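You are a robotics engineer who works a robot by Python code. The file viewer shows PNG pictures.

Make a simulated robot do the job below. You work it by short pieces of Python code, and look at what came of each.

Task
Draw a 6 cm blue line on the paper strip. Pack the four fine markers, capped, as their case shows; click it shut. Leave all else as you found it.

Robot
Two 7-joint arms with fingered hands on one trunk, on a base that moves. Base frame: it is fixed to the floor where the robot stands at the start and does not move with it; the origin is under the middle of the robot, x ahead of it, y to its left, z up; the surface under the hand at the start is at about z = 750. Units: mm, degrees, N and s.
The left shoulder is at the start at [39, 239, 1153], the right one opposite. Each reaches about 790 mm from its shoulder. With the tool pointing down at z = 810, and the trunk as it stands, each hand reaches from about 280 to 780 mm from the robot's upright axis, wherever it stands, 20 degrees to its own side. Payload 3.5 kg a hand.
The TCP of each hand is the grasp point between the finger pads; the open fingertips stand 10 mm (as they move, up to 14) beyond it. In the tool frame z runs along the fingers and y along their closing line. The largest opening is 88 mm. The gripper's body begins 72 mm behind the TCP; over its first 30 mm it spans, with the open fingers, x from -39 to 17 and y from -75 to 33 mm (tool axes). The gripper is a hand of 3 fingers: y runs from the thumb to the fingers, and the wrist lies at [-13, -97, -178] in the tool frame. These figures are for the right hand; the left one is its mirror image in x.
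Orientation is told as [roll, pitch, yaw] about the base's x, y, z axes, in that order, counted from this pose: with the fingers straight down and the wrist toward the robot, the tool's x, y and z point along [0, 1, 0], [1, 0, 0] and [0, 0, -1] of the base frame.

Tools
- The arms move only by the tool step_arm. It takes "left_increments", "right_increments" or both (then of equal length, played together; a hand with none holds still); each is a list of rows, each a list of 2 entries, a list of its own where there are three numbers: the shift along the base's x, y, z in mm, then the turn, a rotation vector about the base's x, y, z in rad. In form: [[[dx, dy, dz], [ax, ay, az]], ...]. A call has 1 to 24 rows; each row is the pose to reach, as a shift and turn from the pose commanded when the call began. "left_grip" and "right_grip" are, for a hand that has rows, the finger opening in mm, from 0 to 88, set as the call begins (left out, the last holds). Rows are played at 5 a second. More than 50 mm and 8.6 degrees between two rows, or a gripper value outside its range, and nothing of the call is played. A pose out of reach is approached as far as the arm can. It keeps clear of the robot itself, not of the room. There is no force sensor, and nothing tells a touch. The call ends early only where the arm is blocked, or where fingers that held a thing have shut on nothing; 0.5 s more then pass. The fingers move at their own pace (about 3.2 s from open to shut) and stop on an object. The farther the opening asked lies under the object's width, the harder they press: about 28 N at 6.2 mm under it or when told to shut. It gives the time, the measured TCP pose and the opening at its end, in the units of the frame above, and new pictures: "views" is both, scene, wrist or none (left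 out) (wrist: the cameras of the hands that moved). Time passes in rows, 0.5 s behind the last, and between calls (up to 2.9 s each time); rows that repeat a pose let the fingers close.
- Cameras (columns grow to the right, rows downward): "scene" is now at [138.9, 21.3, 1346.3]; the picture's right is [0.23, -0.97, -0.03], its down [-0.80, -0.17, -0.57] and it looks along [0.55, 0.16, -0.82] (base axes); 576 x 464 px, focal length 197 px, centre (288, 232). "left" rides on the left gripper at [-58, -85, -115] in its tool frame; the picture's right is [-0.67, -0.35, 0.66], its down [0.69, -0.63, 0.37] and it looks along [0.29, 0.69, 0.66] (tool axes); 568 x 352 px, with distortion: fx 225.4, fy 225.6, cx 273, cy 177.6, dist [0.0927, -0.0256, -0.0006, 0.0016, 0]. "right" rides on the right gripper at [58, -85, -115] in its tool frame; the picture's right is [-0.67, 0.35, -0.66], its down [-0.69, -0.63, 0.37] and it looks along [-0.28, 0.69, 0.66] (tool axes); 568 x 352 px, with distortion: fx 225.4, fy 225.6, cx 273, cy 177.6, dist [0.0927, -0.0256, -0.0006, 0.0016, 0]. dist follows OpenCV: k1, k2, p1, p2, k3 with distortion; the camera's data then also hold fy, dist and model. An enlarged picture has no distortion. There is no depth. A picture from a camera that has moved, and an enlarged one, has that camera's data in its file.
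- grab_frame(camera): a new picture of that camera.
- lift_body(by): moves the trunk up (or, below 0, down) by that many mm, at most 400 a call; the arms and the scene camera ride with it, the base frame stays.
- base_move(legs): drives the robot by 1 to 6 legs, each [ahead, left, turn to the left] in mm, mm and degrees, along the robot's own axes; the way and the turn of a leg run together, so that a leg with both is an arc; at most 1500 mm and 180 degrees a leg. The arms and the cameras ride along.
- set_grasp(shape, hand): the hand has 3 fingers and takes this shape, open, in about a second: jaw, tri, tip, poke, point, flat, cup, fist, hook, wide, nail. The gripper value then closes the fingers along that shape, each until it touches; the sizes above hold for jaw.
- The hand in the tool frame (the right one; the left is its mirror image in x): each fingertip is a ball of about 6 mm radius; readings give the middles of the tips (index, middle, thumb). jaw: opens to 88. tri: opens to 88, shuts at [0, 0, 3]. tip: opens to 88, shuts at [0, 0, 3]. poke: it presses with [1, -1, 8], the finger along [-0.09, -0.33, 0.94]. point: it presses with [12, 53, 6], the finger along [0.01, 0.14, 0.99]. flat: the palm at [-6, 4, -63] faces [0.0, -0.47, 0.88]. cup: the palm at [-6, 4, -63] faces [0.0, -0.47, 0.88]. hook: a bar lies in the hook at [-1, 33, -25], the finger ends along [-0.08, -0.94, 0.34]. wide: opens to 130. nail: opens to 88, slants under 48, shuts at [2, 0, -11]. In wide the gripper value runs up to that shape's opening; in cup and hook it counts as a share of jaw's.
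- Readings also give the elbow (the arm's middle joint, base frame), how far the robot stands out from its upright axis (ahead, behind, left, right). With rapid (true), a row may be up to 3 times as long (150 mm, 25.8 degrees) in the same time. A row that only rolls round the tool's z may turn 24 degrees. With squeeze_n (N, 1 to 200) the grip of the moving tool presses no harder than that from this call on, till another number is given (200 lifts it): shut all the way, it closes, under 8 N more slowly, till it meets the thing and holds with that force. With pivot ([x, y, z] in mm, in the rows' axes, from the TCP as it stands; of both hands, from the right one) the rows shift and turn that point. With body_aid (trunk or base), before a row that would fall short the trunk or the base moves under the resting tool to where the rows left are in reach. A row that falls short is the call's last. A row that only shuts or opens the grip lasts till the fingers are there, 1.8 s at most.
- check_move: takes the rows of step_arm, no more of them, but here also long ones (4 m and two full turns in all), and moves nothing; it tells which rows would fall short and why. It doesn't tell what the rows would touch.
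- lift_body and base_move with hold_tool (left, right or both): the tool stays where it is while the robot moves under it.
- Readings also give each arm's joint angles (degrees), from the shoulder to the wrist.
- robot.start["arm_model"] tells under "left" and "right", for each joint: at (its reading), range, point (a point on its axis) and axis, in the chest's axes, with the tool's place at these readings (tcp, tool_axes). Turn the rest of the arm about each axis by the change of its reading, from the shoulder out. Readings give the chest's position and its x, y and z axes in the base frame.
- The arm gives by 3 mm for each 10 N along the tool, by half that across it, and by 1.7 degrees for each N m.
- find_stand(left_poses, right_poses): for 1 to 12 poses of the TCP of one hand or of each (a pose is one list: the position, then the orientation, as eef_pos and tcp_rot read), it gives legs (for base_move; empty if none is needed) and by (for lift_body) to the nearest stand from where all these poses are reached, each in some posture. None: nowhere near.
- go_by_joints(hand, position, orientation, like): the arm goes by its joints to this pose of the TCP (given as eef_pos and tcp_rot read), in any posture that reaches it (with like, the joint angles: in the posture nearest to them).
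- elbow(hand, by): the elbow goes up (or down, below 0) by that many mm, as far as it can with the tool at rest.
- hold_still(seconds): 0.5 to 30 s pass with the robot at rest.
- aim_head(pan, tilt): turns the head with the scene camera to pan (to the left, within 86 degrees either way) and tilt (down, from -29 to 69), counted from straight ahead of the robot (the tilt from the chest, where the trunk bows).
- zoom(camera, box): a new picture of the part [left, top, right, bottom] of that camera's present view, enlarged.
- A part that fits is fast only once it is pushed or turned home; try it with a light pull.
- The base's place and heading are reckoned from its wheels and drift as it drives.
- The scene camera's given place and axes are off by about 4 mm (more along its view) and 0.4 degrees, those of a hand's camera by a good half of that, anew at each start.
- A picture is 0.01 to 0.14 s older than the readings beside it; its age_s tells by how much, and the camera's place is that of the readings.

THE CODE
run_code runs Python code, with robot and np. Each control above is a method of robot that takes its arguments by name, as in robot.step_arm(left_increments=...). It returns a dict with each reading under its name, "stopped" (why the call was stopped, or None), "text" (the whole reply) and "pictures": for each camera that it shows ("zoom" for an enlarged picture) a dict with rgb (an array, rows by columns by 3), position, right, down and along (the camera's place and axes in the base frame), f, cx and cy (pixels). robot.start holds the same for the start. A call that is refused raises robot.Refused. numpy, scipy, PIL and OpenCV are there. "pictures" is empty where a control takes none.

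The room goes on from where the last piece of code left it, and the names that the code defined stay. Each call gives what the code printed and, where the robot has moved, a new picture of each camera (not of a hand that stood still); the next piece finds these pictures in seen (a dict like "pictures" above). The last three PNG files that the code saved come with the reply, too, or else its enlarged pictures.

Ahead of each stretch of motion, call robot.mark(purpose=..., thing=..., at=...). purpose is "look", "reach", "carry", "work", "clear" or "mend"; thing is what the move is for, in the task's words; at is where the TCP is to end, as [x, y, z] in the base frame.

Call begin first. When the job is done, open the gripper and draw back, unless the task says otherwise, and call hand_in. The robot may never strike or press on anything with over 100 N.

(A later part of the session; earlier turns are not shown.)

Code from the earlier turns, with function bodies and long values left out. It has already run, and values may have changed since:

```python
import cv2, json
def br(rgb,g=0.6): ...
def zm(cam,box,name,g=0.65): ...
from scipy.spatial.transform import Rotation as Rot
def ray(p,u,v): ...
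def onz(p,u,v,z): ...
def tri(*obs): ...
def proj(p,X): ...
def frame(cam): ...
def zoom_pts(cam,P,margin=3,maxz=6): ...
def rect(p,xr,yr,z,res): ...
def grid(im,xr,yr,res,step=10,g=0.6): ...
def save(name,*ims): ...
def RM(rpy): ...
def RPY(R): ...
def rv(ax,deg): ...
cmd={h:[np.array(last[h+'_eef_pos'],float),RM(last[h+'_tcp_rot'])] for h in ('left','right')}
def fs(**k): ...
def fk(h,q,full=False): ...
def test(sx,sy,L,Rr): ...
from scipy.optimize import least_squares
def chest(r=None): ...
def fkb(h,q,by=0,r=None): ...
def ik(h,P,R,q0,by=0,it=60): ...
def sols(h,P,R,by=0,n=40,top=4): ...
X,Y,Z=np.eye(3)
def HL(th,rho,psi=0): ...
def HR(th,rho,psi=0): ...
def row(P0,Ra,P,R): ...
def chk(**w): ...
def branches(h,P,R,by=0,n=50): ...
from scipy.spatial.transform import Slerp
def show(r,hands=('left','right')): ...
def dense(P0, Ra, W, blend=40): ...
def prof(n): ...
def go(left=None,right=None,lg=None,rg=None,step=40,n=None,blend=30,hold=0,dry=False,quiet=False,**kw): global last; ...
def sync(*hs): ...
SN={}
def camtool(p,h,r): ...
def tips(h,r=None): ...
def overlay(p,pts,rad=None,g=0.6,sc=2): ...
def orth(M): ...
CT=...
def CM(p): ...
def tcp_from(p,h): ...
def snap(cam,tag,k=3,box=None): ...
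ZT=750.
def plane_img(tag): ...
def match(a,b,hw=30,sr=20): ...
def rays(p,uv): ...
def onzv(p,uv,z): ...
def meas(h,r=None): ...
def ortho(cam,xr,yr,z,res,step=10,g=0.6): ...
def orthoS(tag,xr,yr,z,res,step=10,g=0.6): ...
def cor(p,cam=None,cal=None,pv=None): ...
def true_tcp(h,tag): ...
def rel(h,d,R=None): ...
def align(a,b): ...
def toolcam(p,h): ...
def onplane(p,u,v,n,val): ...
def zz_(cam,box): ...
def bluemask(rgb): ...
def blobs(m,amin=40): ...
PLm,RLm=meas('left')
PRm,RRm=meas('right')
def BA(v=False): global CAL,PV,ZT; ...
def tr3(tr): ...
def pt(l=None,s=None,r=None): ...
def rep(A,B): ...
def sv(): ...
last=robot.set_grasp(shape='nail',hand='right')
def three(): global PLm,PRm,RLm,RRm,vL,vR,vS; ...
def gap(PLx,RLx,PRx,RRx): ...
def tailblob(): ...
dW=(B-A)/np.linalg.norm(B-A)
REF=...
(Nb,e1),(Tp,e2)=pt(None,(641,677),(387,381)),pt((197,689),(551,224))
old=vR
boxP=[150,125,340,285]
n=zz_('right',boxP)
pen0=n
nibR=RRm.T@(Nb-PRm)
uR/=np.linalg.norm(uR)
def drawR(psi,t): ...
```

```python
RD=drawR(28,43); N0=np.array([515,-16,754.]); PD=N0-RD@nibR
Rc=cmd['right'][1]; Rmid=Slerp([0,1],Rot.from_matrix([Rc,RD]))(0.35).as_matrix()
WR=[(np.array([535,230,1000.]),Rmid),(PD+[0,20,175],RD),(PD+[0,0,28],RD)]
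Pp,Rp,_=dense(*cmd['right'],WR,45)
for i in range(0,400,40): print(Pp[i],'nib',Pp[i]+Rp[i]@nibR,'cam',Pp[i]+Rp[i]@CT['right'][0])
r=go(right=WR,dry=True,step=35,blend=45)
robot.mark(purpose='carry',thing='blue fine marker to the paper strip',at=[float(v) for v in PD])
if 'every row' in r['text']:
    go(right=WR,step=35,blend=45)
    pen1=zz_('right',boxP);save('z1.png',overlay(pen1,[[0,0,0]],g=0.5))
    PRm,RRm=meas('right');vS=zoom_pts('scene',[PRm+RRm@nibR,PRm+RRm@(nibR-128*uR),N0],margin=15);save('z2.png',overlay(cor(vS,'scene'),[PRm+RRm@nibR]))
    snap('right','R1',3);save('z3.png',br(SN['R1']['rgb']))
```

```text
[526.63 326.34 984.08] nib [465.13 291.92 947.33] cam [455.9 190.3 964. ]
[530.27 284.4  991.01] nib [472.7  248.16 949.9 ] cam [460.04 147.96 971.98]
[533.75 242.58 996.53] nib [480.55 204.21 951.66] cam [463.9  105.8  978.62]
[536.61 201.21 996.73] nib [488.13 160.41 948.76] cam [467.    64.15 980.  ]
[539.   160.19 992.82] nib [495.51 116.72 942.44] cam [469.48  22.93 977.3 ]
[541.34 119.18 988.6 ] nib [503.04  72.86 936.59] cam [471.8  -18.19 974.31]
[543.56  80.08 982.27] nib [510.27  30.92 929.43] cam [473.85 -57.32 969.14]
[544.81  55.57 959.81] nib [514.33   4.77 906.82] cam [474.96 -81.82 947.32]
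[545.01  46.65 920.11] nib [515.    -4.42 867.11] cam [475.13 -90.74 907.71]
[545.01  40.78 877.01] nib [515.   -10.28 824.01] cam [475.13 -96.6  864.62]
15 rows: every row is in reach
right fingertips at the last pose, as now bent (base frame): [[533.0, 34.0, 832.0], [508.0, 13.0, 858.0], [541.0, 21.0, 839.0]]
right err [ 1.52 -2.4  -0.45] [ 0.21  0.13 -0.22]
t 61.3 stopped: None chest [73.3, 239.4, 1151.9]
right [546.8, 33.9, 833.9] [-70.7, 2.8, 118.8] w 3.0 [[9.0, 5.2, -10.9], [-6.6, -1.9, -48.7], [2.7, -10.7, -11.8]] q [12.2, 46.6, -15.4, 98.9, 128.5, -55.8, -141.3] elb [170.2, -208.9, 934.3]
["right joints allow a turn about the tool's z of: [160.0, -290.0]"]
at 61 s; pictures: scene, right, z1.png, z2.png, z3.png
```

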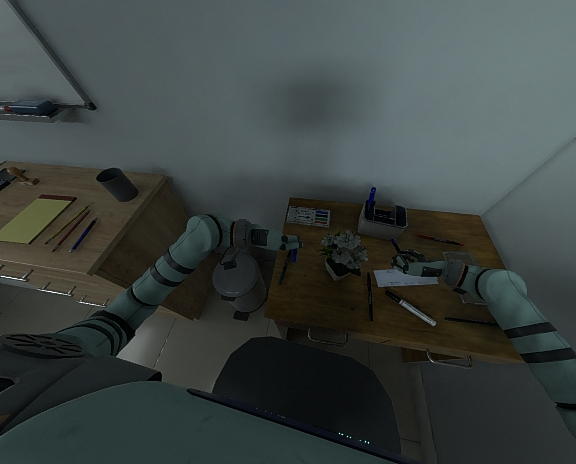

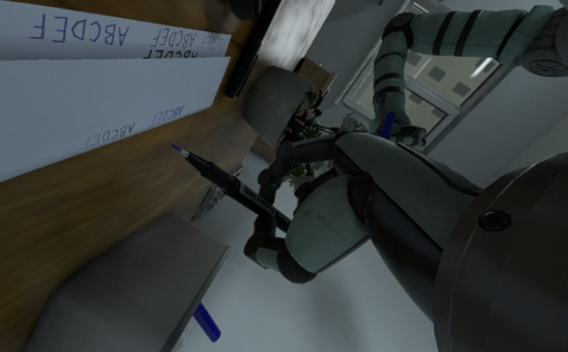

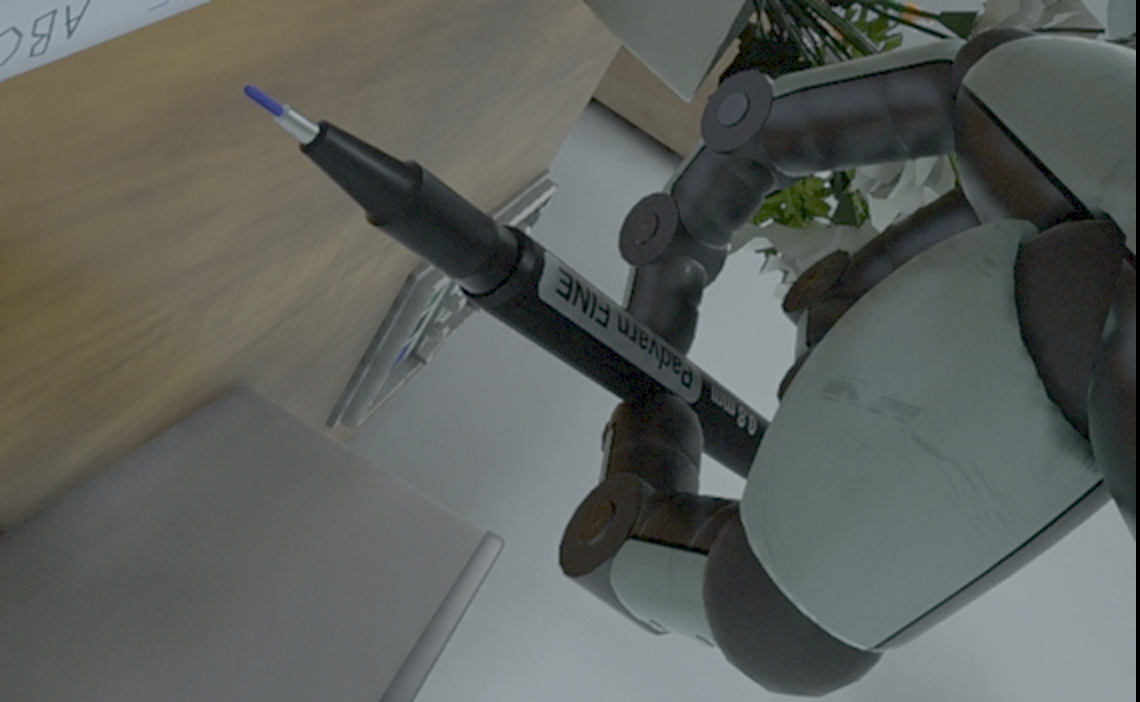

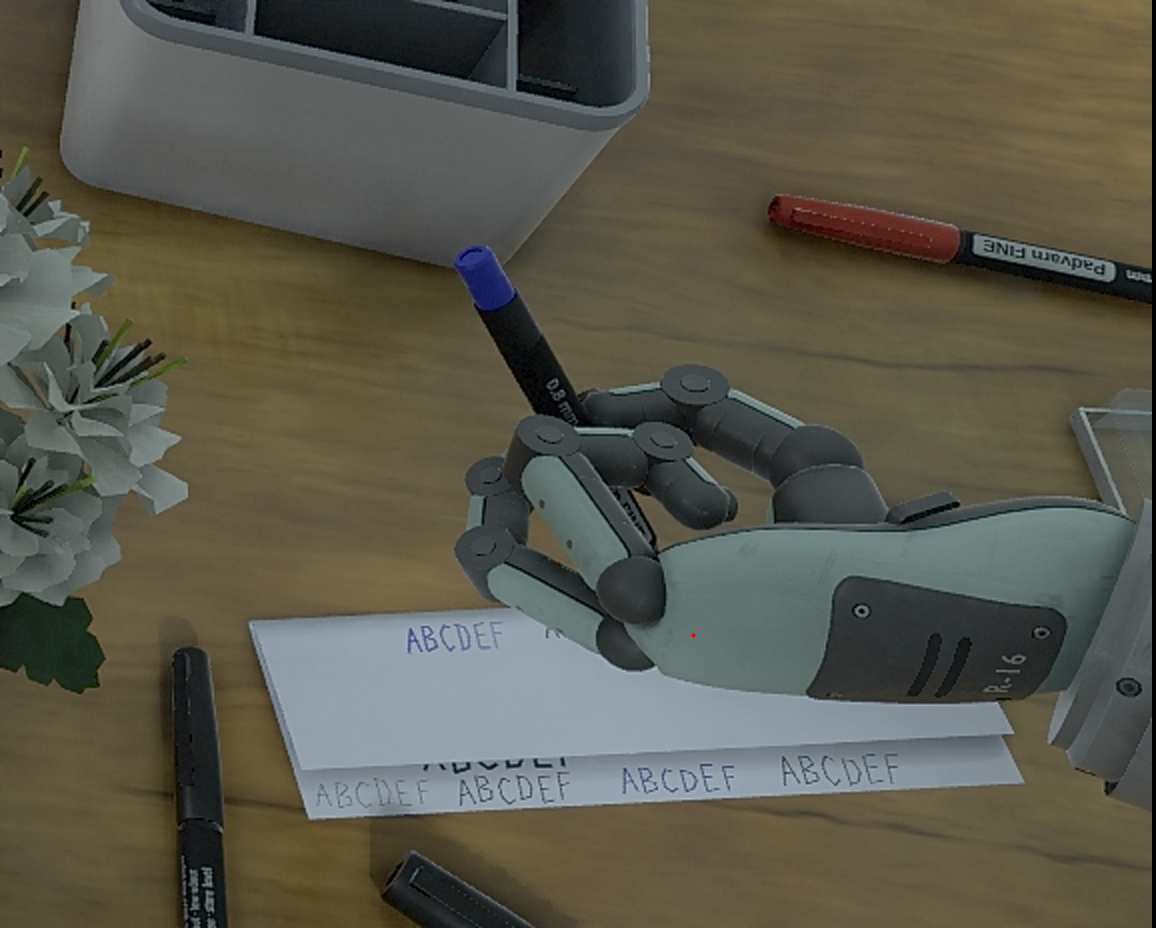

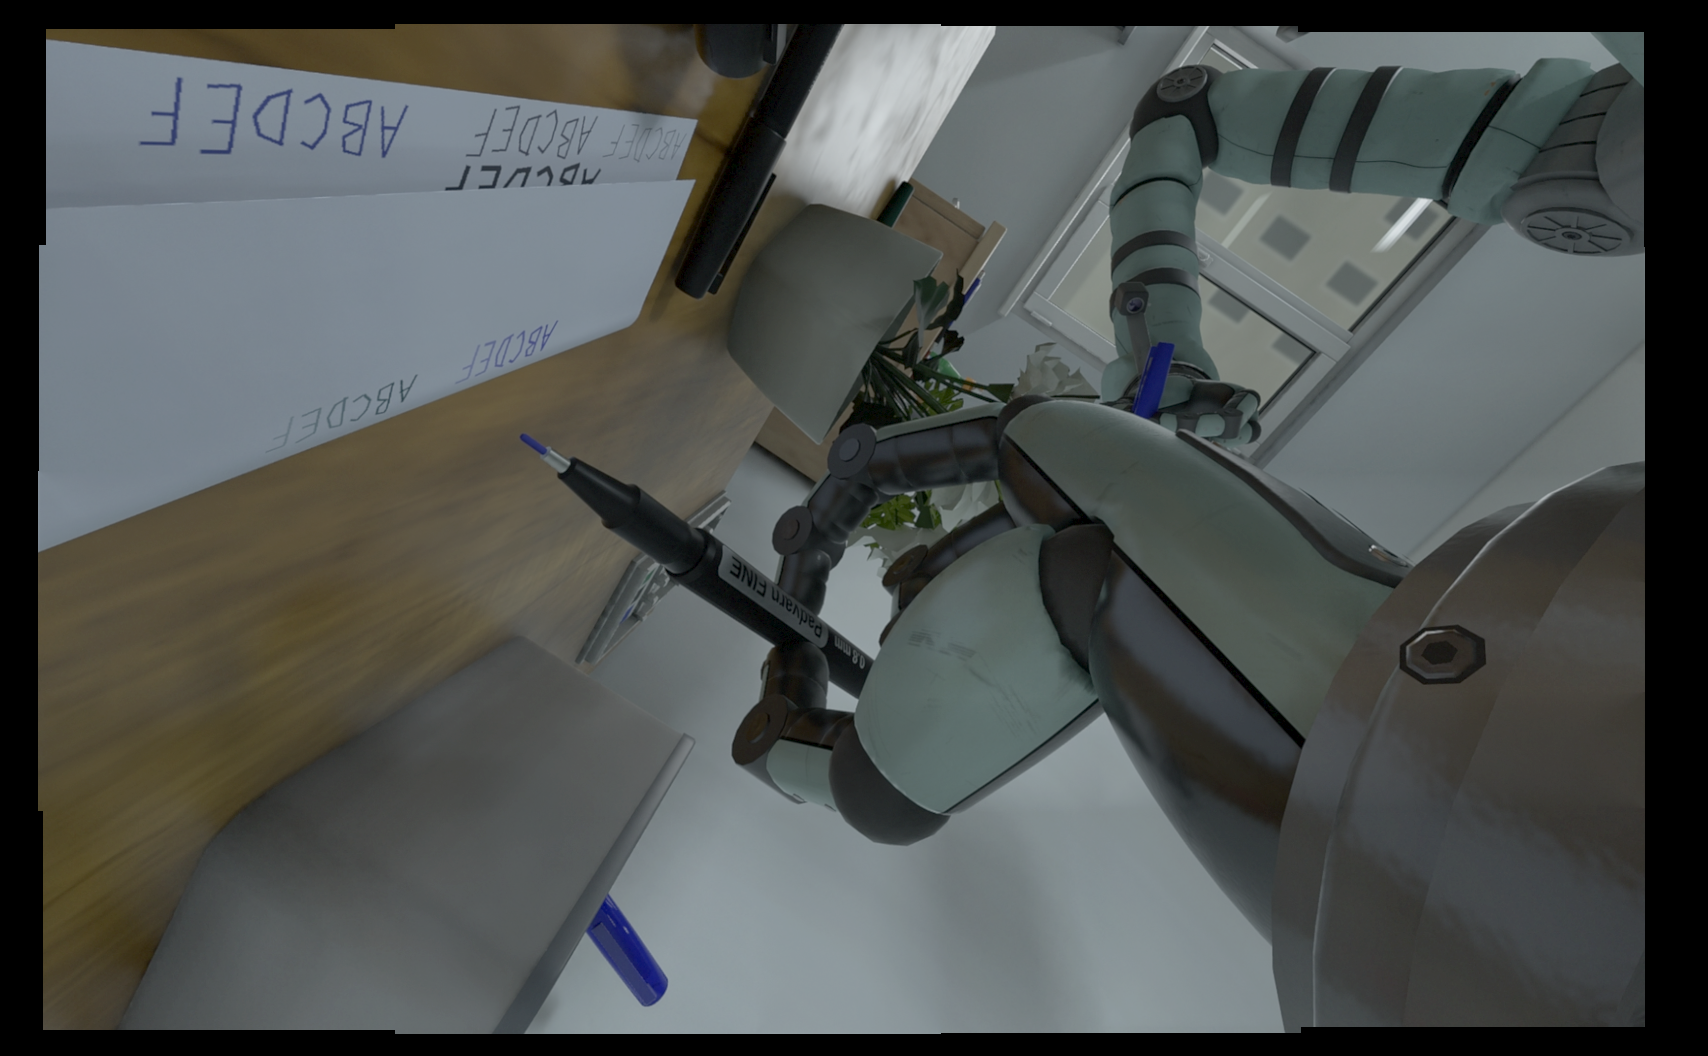

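```python
R1=cor(SN['R1']);S_=cor(vS,'scene')
for n_,a_,b_ in (('flap corner',(300,769),(695,179)),('low corner',(308,819),(696,120)),('blue A',(414,627),(540,349)),('low A',(629,766),(385,156)),('low F',(724,789),(178,78))):
    print(n_,tri((S_,a_[0]/2-.25,a_[1]/2-.25),(R1,*b_)))
tz0=toolcam(pen0,'right');tz1=toolcam(pen1,'right')
def penfit(tz,nib_uv,sh_uv,mid_uv,extra=None,x0=None,pin=None):
    def res(x):
        n=x[:3];u=x[3:]/np.linalg.norm(x[3:]);o=[]
        for uv,s in ((nib_uv,0),(sh_uv,SH)):
            a,d=ray(tz,uv[0]/2-.25,uv[1]/2-.25);o+=list(np.cross(d,n-s*u-a)/0.15)
        a,d=ray(tz,mid_uv[0]/2-.25,mid_uv[1]/2-.25);c=np.cross(d,u);o.append(c@(n-a)/np.linalg.norm(c)/0.15)
        if extra: a,d=extra;o+=list(np.cross(d,n-127.5*u-a)/0.8)
        if pin is not None:o+=list(np.cross(u,n-pin)/0.8)
        return o+[np.linalg.norm(x[3:])-1]
    s=least_squares(res,np.r_[nibR,uR]);return s.x[:3],s.x[3:]/np.linalg.norm(s.x[3:]),np.round(s.fun,1)
a,d=ray(tz0,486/2-.25,262/2-.25);SH=np.linalg.lstsq(np.stack([d,uR],1),nibR-a,rcond=None)[0][1];print('shoulder',SH)
a,d=ray(S_,473/2-.25,257/2-.25)
n1_,u1_,f_=penfit(tz1,(245,88),(488,260),(757,449),(RRm.T@(a-PRm),RRm.T@d),pin=np.array([5.8,-2.3,-10.8]));print(n1_,u1_,f_,'world',PRm+RRm@n1_)
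```

```text
flap corner (array([472.56,  66.56, 753.18]), [0.3, 0.3])
low corner (array([461.8 ,  63.27, 748.51]), [0.4, 0.4])
blue A (array([519.84,  36.64, 751.87]), [0.6, 0.6])
low A (array([493.85, -15.51, 748.45]), [0.2, 0.2])
low F (array([494.18, -39.24, 745.89]), [0.3, 0.3])
shoulder 34.06431306979529
[ 67.18 -31.42 -37.75] [ 0.83 -0.41 -0.37] [ 0.1 -0.5  0.3 -0.2  0.3 -0.3 -0.2  1.2  1.2 -0.2  0.2 -0.6  1.1  0. ] world [512.3  -24.93 785.19]
at 61 s; pictures: none, as the robot has not moved
```

```python
nibR,uR=n1_,u1_
sync('right')
for t in np.arange(43,60,0.5):
    RD=drawR(28,t)
    if (RD@(CT['right'][0]-nibR))[2]>=37: break
print(t)
N0=np.array([515,-16,752.7]); PD=N0-RD@nibR
robot.mark(purpose='work',thing='draw the blue line on the paper strip',at=[float(v) for v in PD+60*np.array([0.275,-0.961,0])])
go(right=[(PD+[0,0,3],RD)],step=12)
boxT=[125,112,220,171]
pen2=zz_('right',boxP);save('z1.png',overlay(pen2,[[0,0,0]],g=0.5))
PRm,RRm=meas('right');vS=zoom_pts('scene',[PRm+RRm@nibR,PRm+RRm@(nibR-128*uR),N0],margin=15);save('z2.png',overlay(cor(vS,'scene'),[PRm+RRm@nibR]))
tip2=zz_('right',boxT);save('z3.png',overlay(tip2,[[0,0,0]],g=0.7))
```

```text
50.5
right err [-0.1   4.1   2.63] [-0.11 -0.37  0.11]
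t 62.6 stopped: None chest [73.2, 239.4, 1151.7]
right [548.3, 45.5, 807.2] [-71.4, 4.2, 119.5] w 3.0 [[9.0, 5.2, -10.9], [-6.6, -1.9, -48.7], [2.7, -10.7, -11.8]] q [12.8, 43.2, -17.6, 95.1, 127.1, -55.5, -146.3] elb [176.6, -196.1, 924.4]
["right joints allow a turn about the tool's z of: [150.0, -290.0]"]
at 63 s; pictures: scene, right, z1.png, z2.png, z3.png
```

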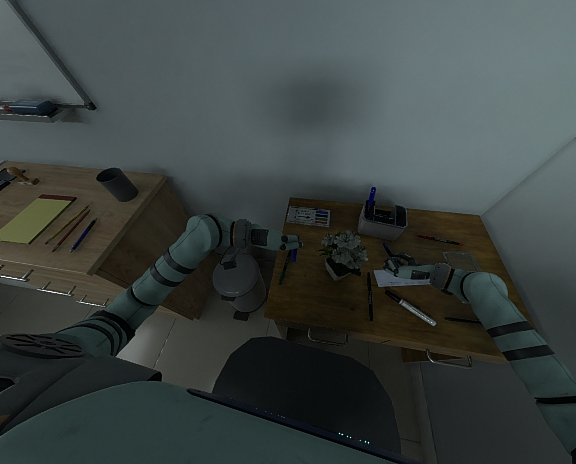

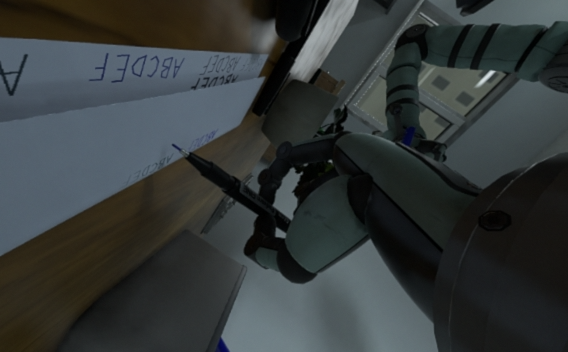

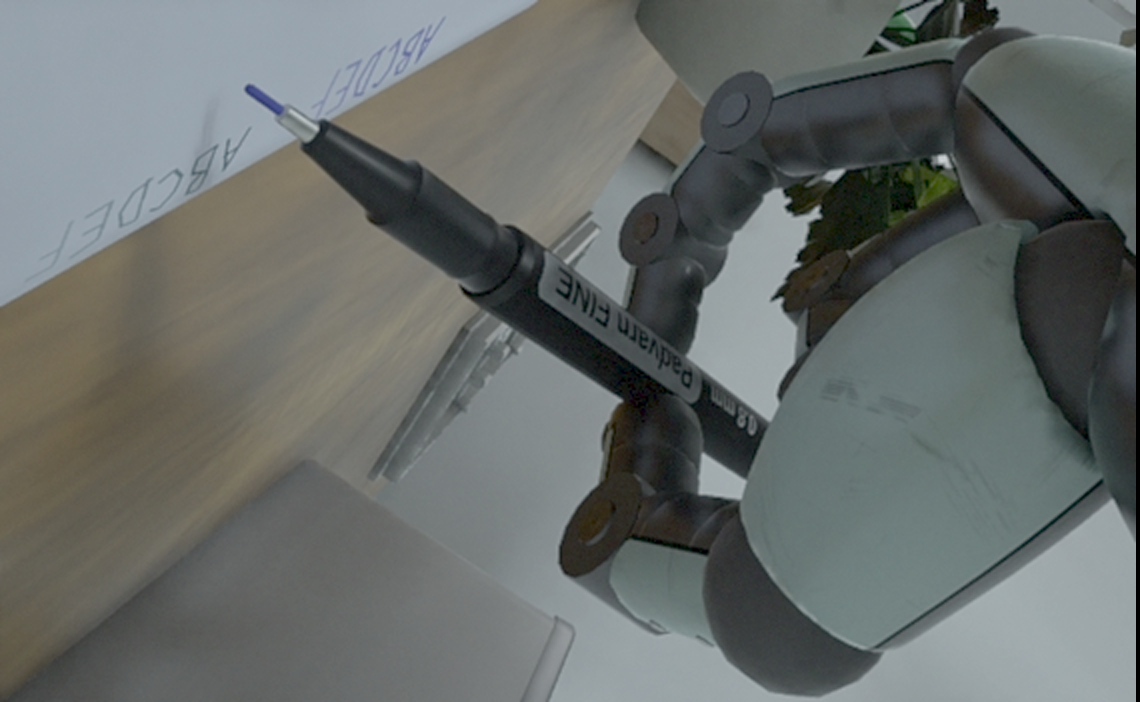

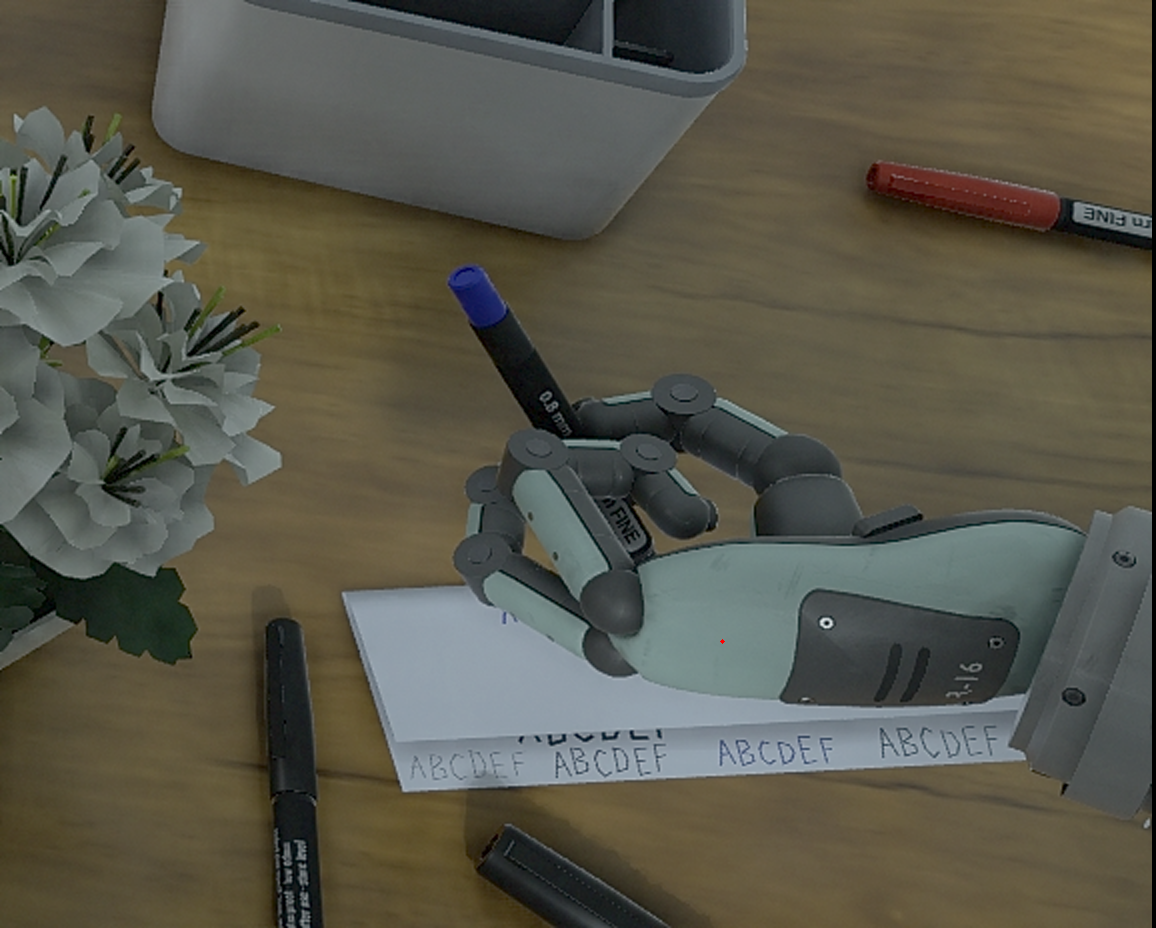

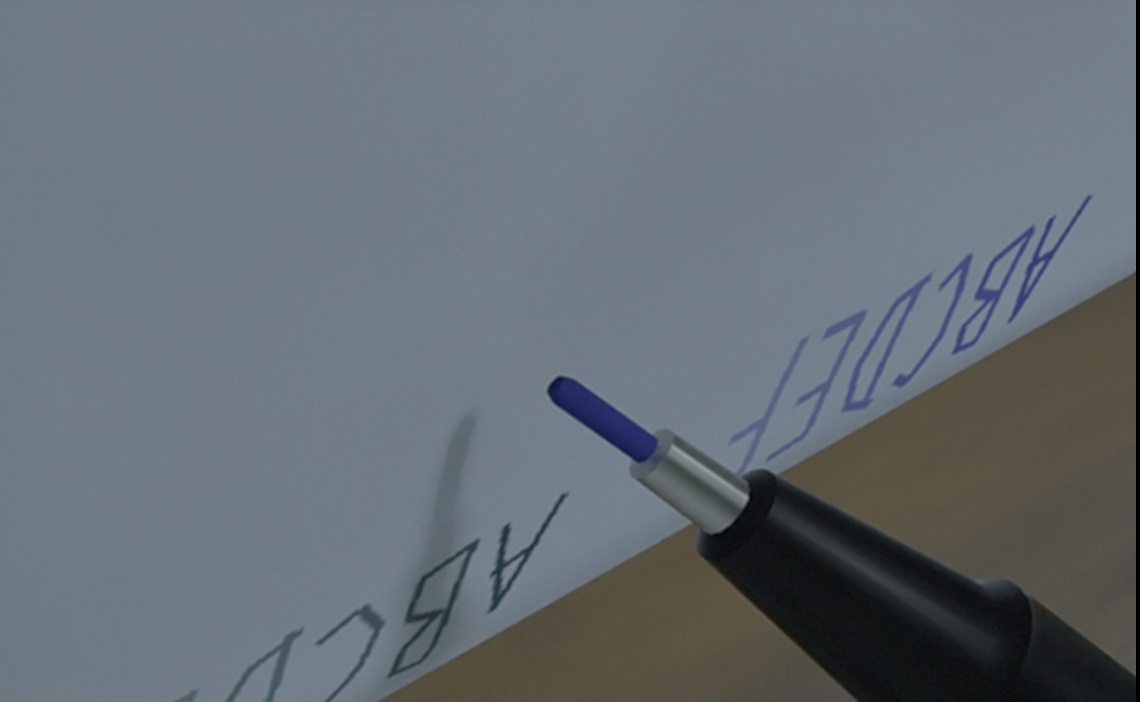

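```python
def gray(p): return cv2.cvtColor(p['rgb'],cv2.COLOR_RGB2GRAY).astype(np.float32)
tmpl=gray(tip2)[205:275,305:390]
def nibshift(p):
    n=cv2.matchTemplate(gray(p),tmpl,cv2.TM_CCOEFF_NORMED);i,j=np.unravel_index(n.argmax(),n.shape);return np.array([j-305,i-205]),float(n.max())
shots=[]
for dz in (3.5,1.5,1.5,1.5):
    go(right=rel('right',[0,0,-dz]),n=1,quiet=True)
    tp=zz_('right',boxT);sh,sc_=nibshift(tp);PRm,RRm=meas('right');print(dz,sh,sc_,PRm+RRm@nibR,last['right_fingertips']);shots.append(br(tp['rgb'],.7))
    if np.linalg.norm(sh)>5: break
save('z1.png',*shots[-2:]);save('z2.png',overlay(tp,[[0,0,0]],g=0.7))
```

```text
3.5 [2 0] 0.951355516910553 [514.19 -13.4  753.62] [[9.0, 5.2, -10.9], [-6.6, -1.9, -48.7], [2.7, -10.7, -11.8]]
1.5 [ 7 -2] 0.954054594039917 [513.89 -13.34 752.46] [[9.0, 5.2, -10.9], [-6.6, -1.9, -48.7], [2.7, -10.7, -11.8]]
at 64 s; pictures: scene, right, z1.png, z2.png
```

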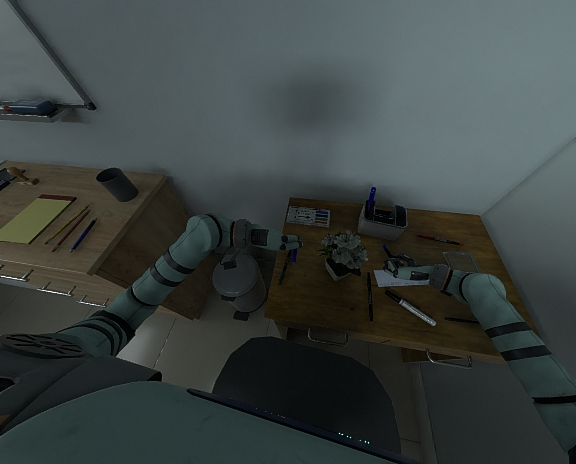

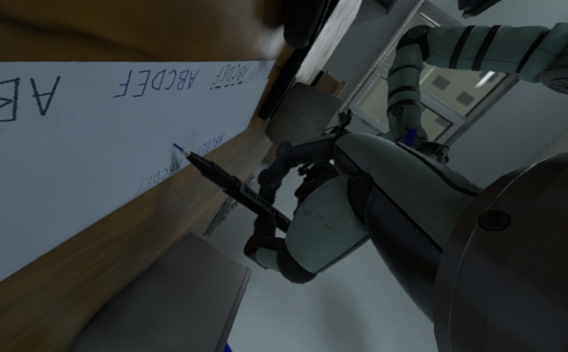

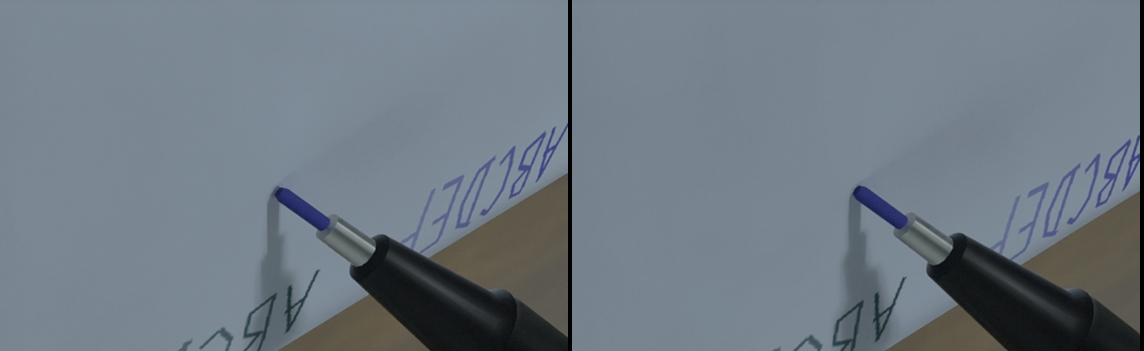

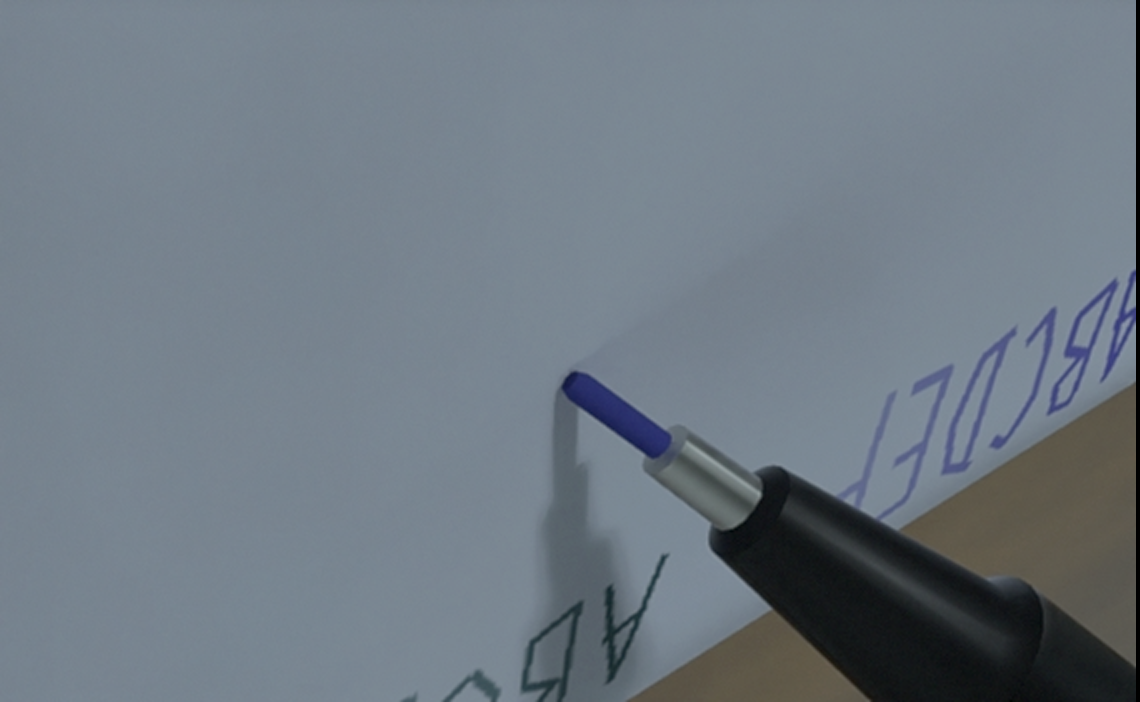

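```python
sd_=np.array([0.275,-0.961,0]);Nstart=PRm+RRm@nibR;tpS=tp
go(right=rel('right',18*sd_+[0,0,-1.0]),n=4)
tp=zz_('right',boxT);sh,sc_=nibshift(tp);PRm,RRm=meas('right');print(sh,sc_,PRm+RRm@nibR)
save('z1.png',overlay(tp,[[0,0,0]],g=0.7));save('z2.png',overlay(zz_('right',boxP),[[0,0,0]],g=0.5))
```

```text
right err [-1.84  2.58  1.92] [-0.03 -0.3   0.28]
t 64.8 stopped: None chest [73.4, 239.4, 1151.7]
right [551.0, 28.3, 801.3] [-71.4, 4.2, 119.5] w 3.0 [[9.0, 5.2, -10.9], [-6.6, -1.9, -48.7], [2.7, -10.7, -11.8]] q [12.9, 43.3, -15.8, 91.8, 130.4, -59.1, -148.3] elb [175.9, -195.2, 925.2]
["right joints allow a turn about the tool's z of: [160.0, -290.0]"]
[ 6 -3] 0.9527888298034668 [518.65 -30.9  751.49]
at 65 s; pictures: scene, right, z1.png, z2.png
```

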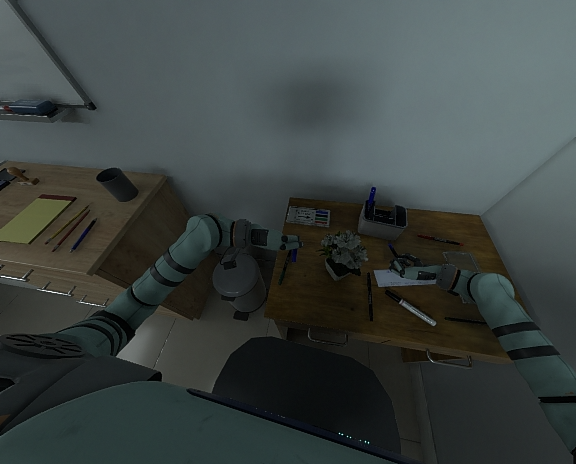

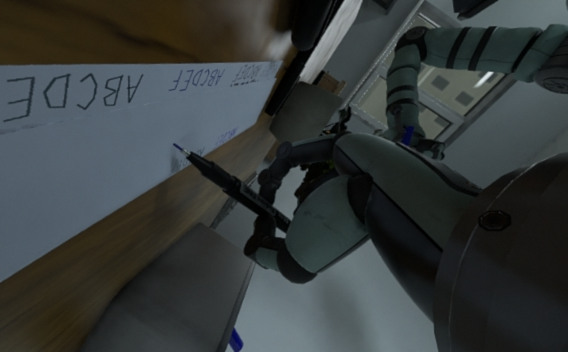

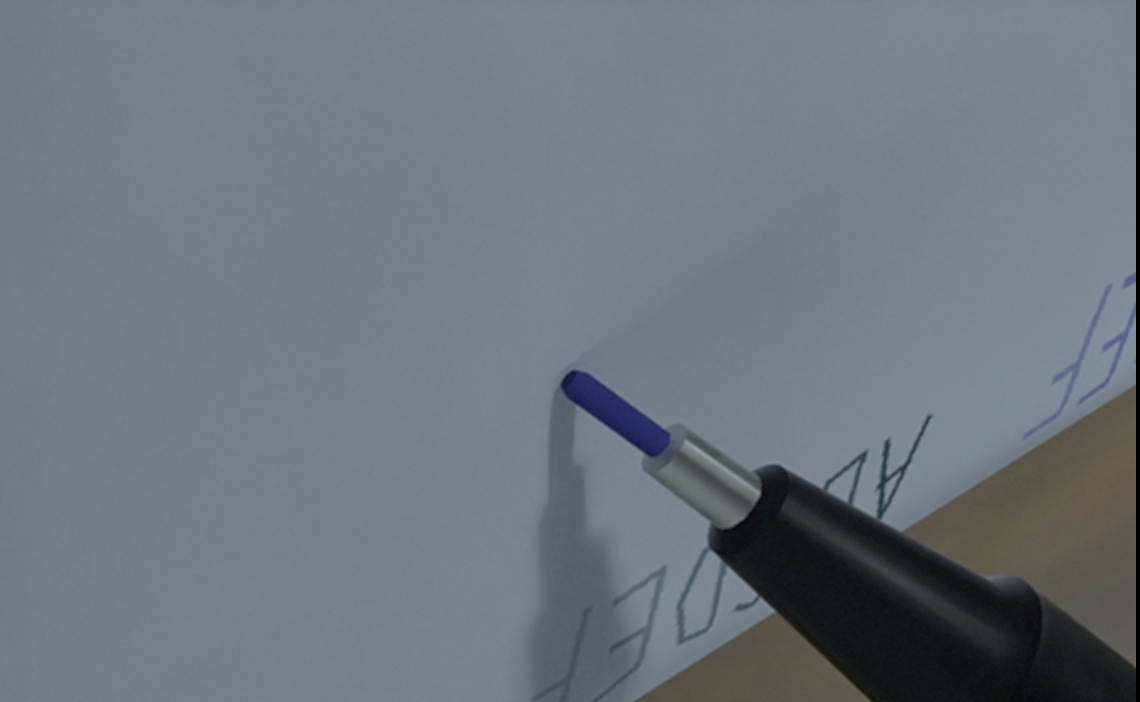

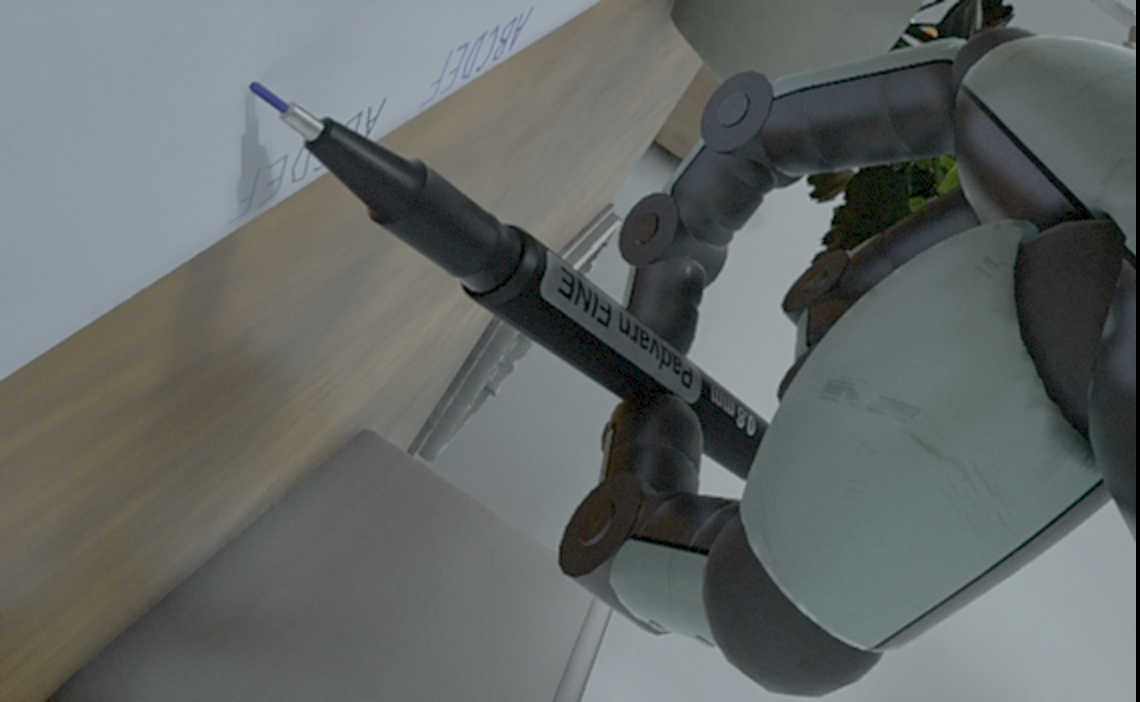

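```python
tp0=zz_('right',boxT)
P0=cmd['right'][0].copy()
go(right=[(P0+[0,0,-3],RD),(P0+[0,0,-3.5]+5*sd_,RD)],n=3,blend=0)
tp=zz_('right',boxT);sh,sc_=nibshift(tp);PRm,RRm=meas('right');print(sh,sc_,PRm+RRm@nibR)
save('z1.png',overlay(tp,[[0,0,0]],g=0.7));save('z2.png',overlay(zz_('right',boxP),[[0,0,0]],g=0.5));save('z3.png',br(tp0['rgb'],.7))
```

```text
right err [-1.08  2.21  3.49] [ 0.04 -0.29  0.14]
t 65.8 stopped: None chest [73.4, 239.4, 1151.7]
right [552.9, 22.8, 798.7] [-71.4, 4.2, 119.4] w 3.0 [[9.0, 5.2, -10.9], [-6.6, -1.9, -48.7], [2.7, -10.7, -11.8]] q [13.0, 43.0, -15.4, 90.4, 131.2, -60.2, -149.1] elb [170.8, -196.2, 923.8]
["right joints allow a turn about the tool's z of: [160.0, -290.0]"]
[ 55 -18] 0.8818478584289551 [520.64 -35.94 749.48]
at 66 s; pictures: scene, right, z1.png, z2.png, z3.png
```

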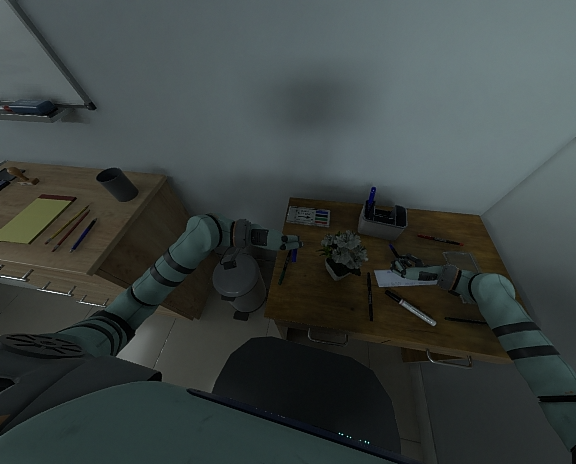

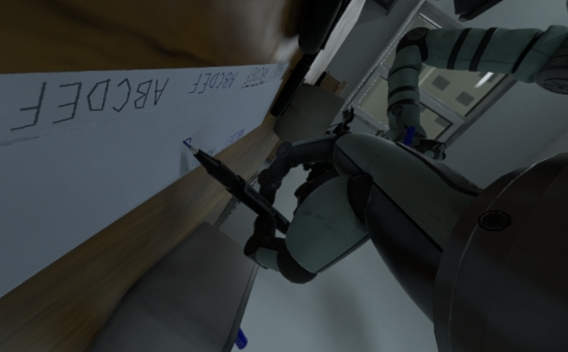

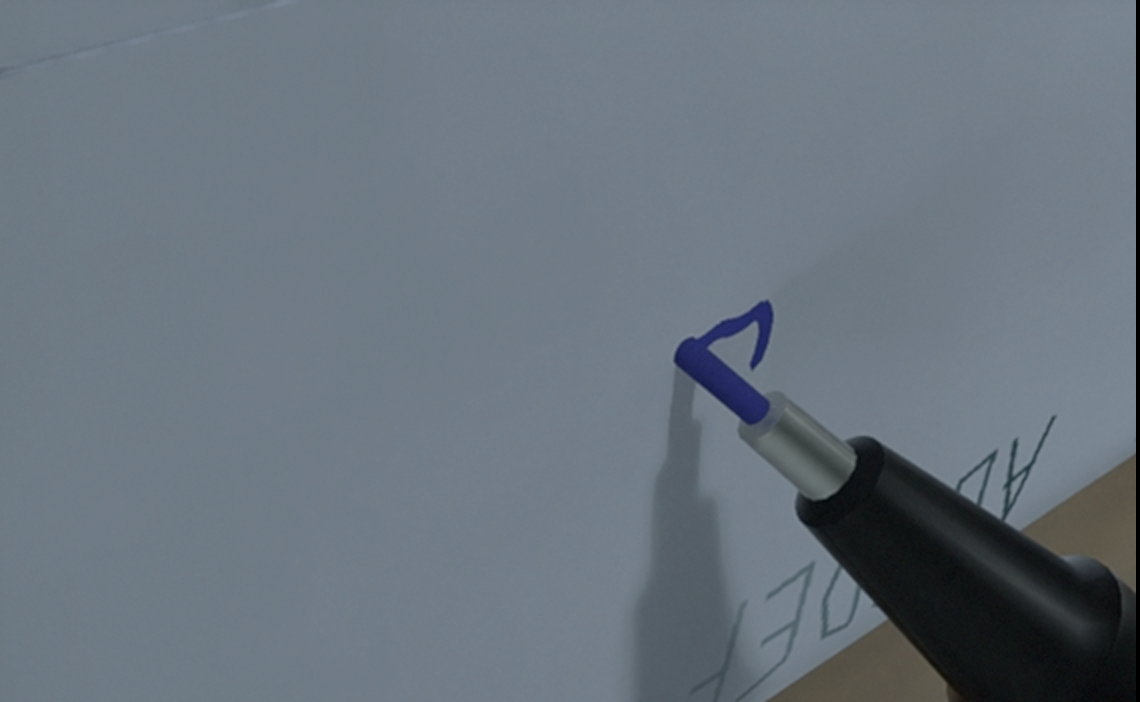

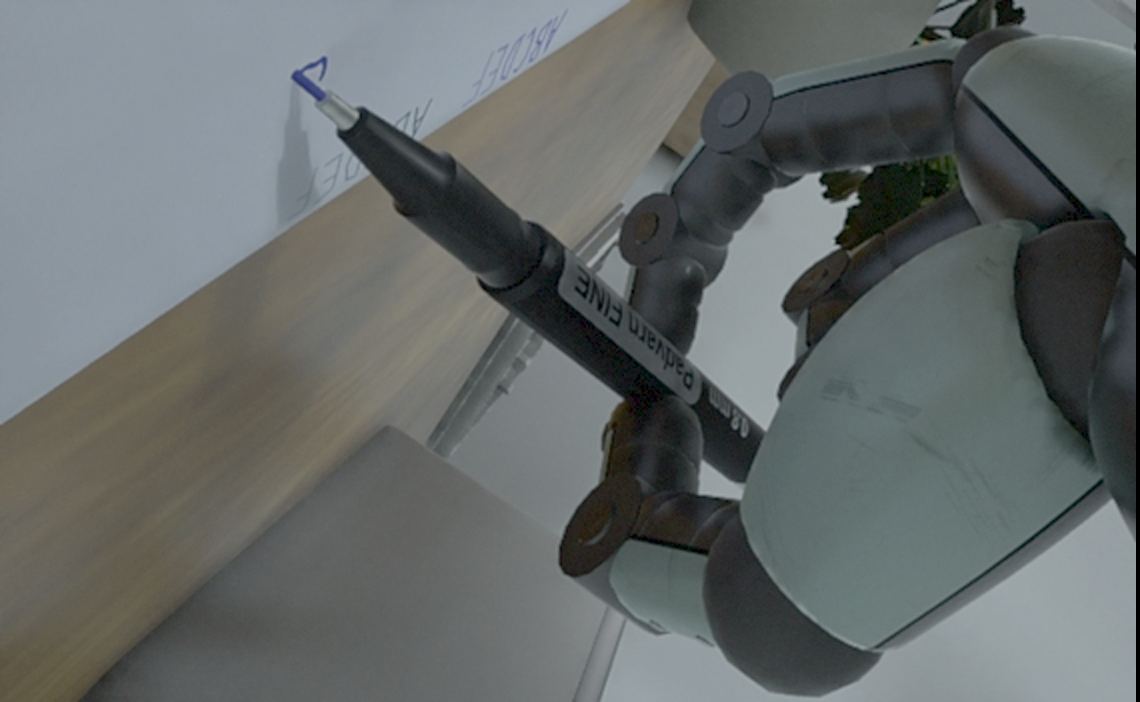

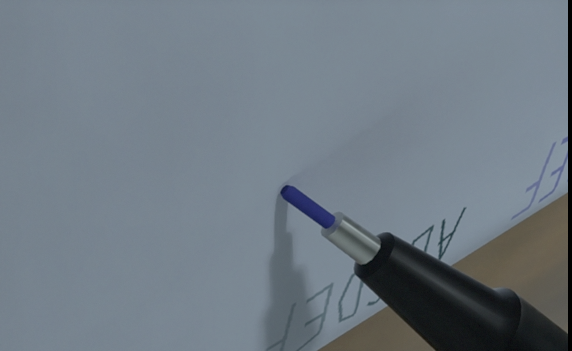

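```python
q=cor(tp,'right');ZP=753.0
ink=[onz(q,u/2,v/2,ZP) for u,v in ((753,367),(766,305),(683,354))];print(ink,'A foot',onz(q,1055/2,417/2,ZP-0.5))
go(right=rel('right',24*sd_+[0,0,-0.8]),n=5)
tp=zz_('right',boxT);sh,sc_=nibshift(tp);PRm,RRm=meas('right');print(sh,sc_,PRm+RRm@nibR)
boxT=[150,100,245,159];tp=zz_('right',boxT)
save('z1.png',overlay(tp,[[0,0,0]],g=0.7));save('z2.png',overlay(zz_('right',boxP),[[0,0,0]],g=0.5))
```

```text
[array([517.8 , -31.54, 753.  ]), array([515.21, -33.02, 753.  ]), array([516.74, -36.78, 753.  ])] A foot [524.63   2.73 752.5 ]
right err [-1.6   1.33  1.24] [ 0.05 -0.32  0.1 ]
t 67.2 stopped: None chest [73.4, 239.4, 1151.7]
right [559.3, -1.1, 796.5] [-71.4, 4.2, 119.5] w 3.0 [[9.0, 5.2, -10.9], [-6.6, -1.9, -48.7], [2.7, -10.7, -11.8]] q [13.8, 43.6, -13.6, 86.2, 135.0, -64.6, -150.6] elb [176.6, -198.2, 929.8]
["right joints allow a turn about the tool's z of: [180.0, -270.0]"]
[ 81 -26] 0.8356363773345947 [526.7  -59.86 746.41]
at 67 s; pictures: scene, right, z1.png, z2.png
```

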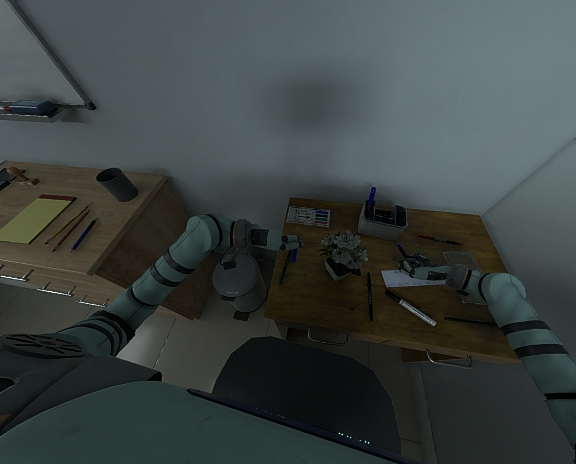

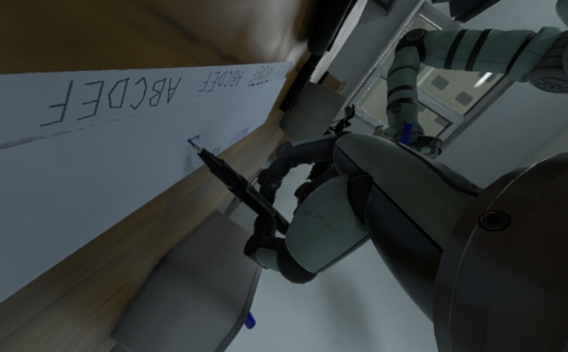

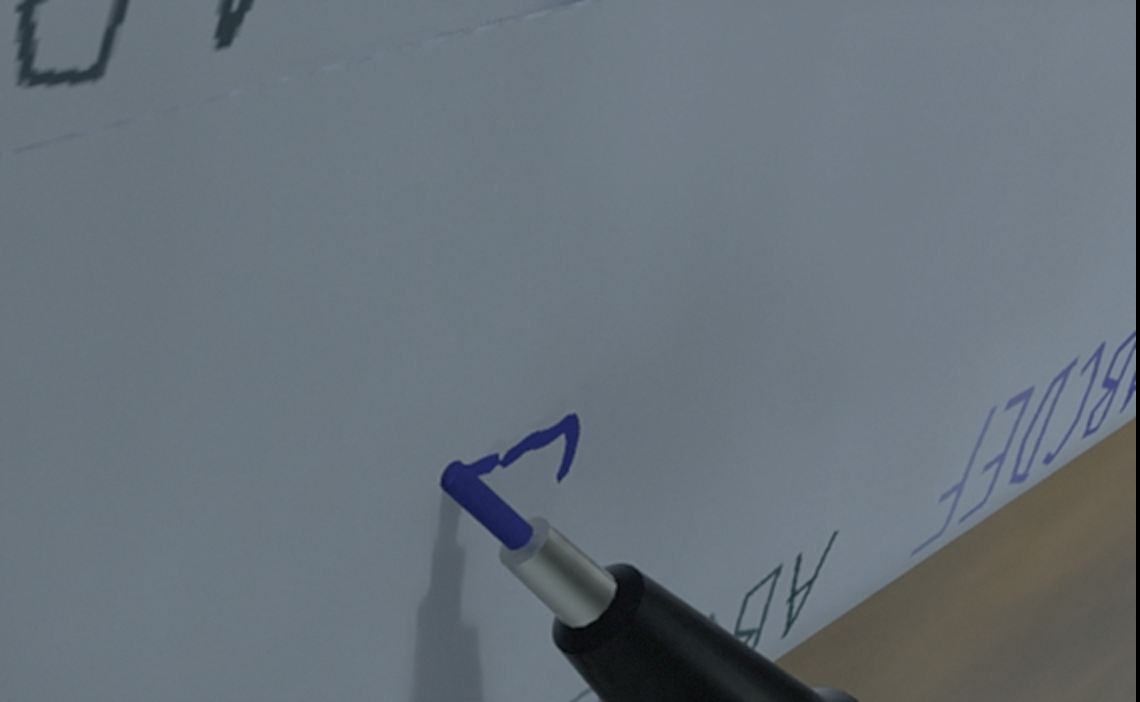

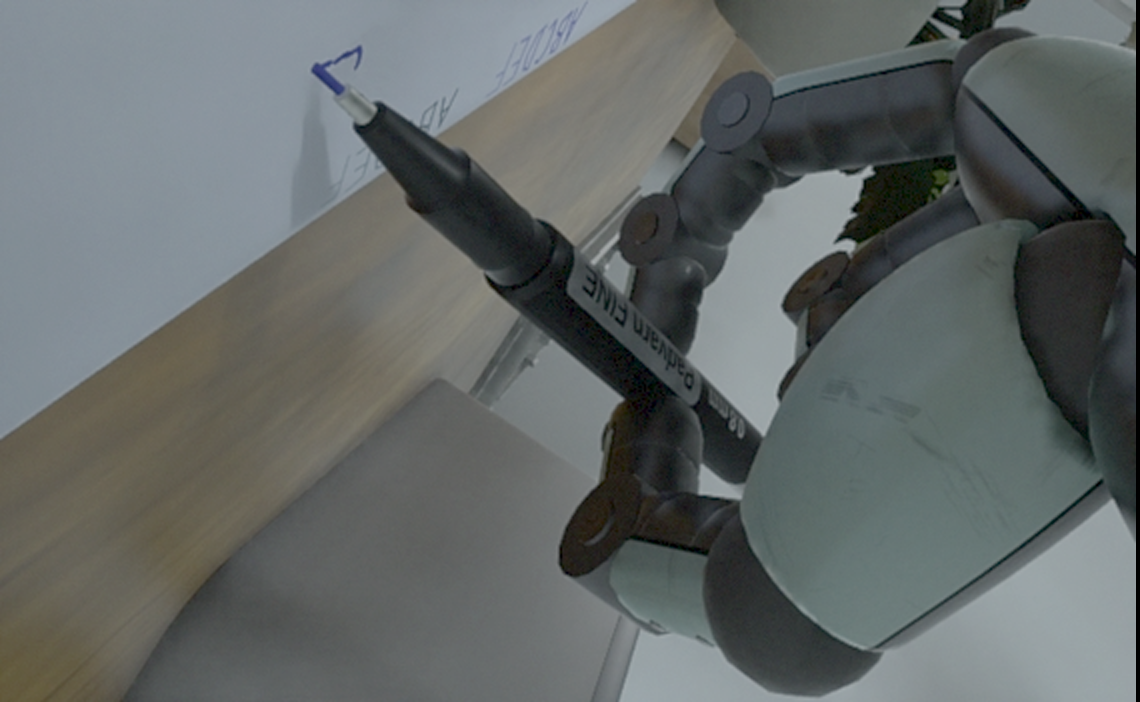

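```python
i1,p1=ortho('scene',(440,600),(-140,160),754,0.3);save('z1.png',i1)
skR=np.array([[9,5,-11],[17,15,-17],[24,26,-30],[16,22,-46],[8,17,-62],[-7,-2,-49],[-9,8,-30],[-10,24,-30],[-12,22,-45],[-14,17,-62],[3,-11,-12],[5,-32,-19],[3,-38,-45]],float)
vS=zoom_pts('scene',[[470,120,750],[560,-60,830],[470,-60,750]],margin=10)
save('z2.png',overlay(cor(vS,'scene'),skR@RRm.T+PRm,7));save('z3.png',overlay(cor(zz_('right',boxP),'right'),skR@RRm.T+PRm,None,g=.5))
```

```text
at 67 s; pictures: z1.png, z2.png, z3.png
```

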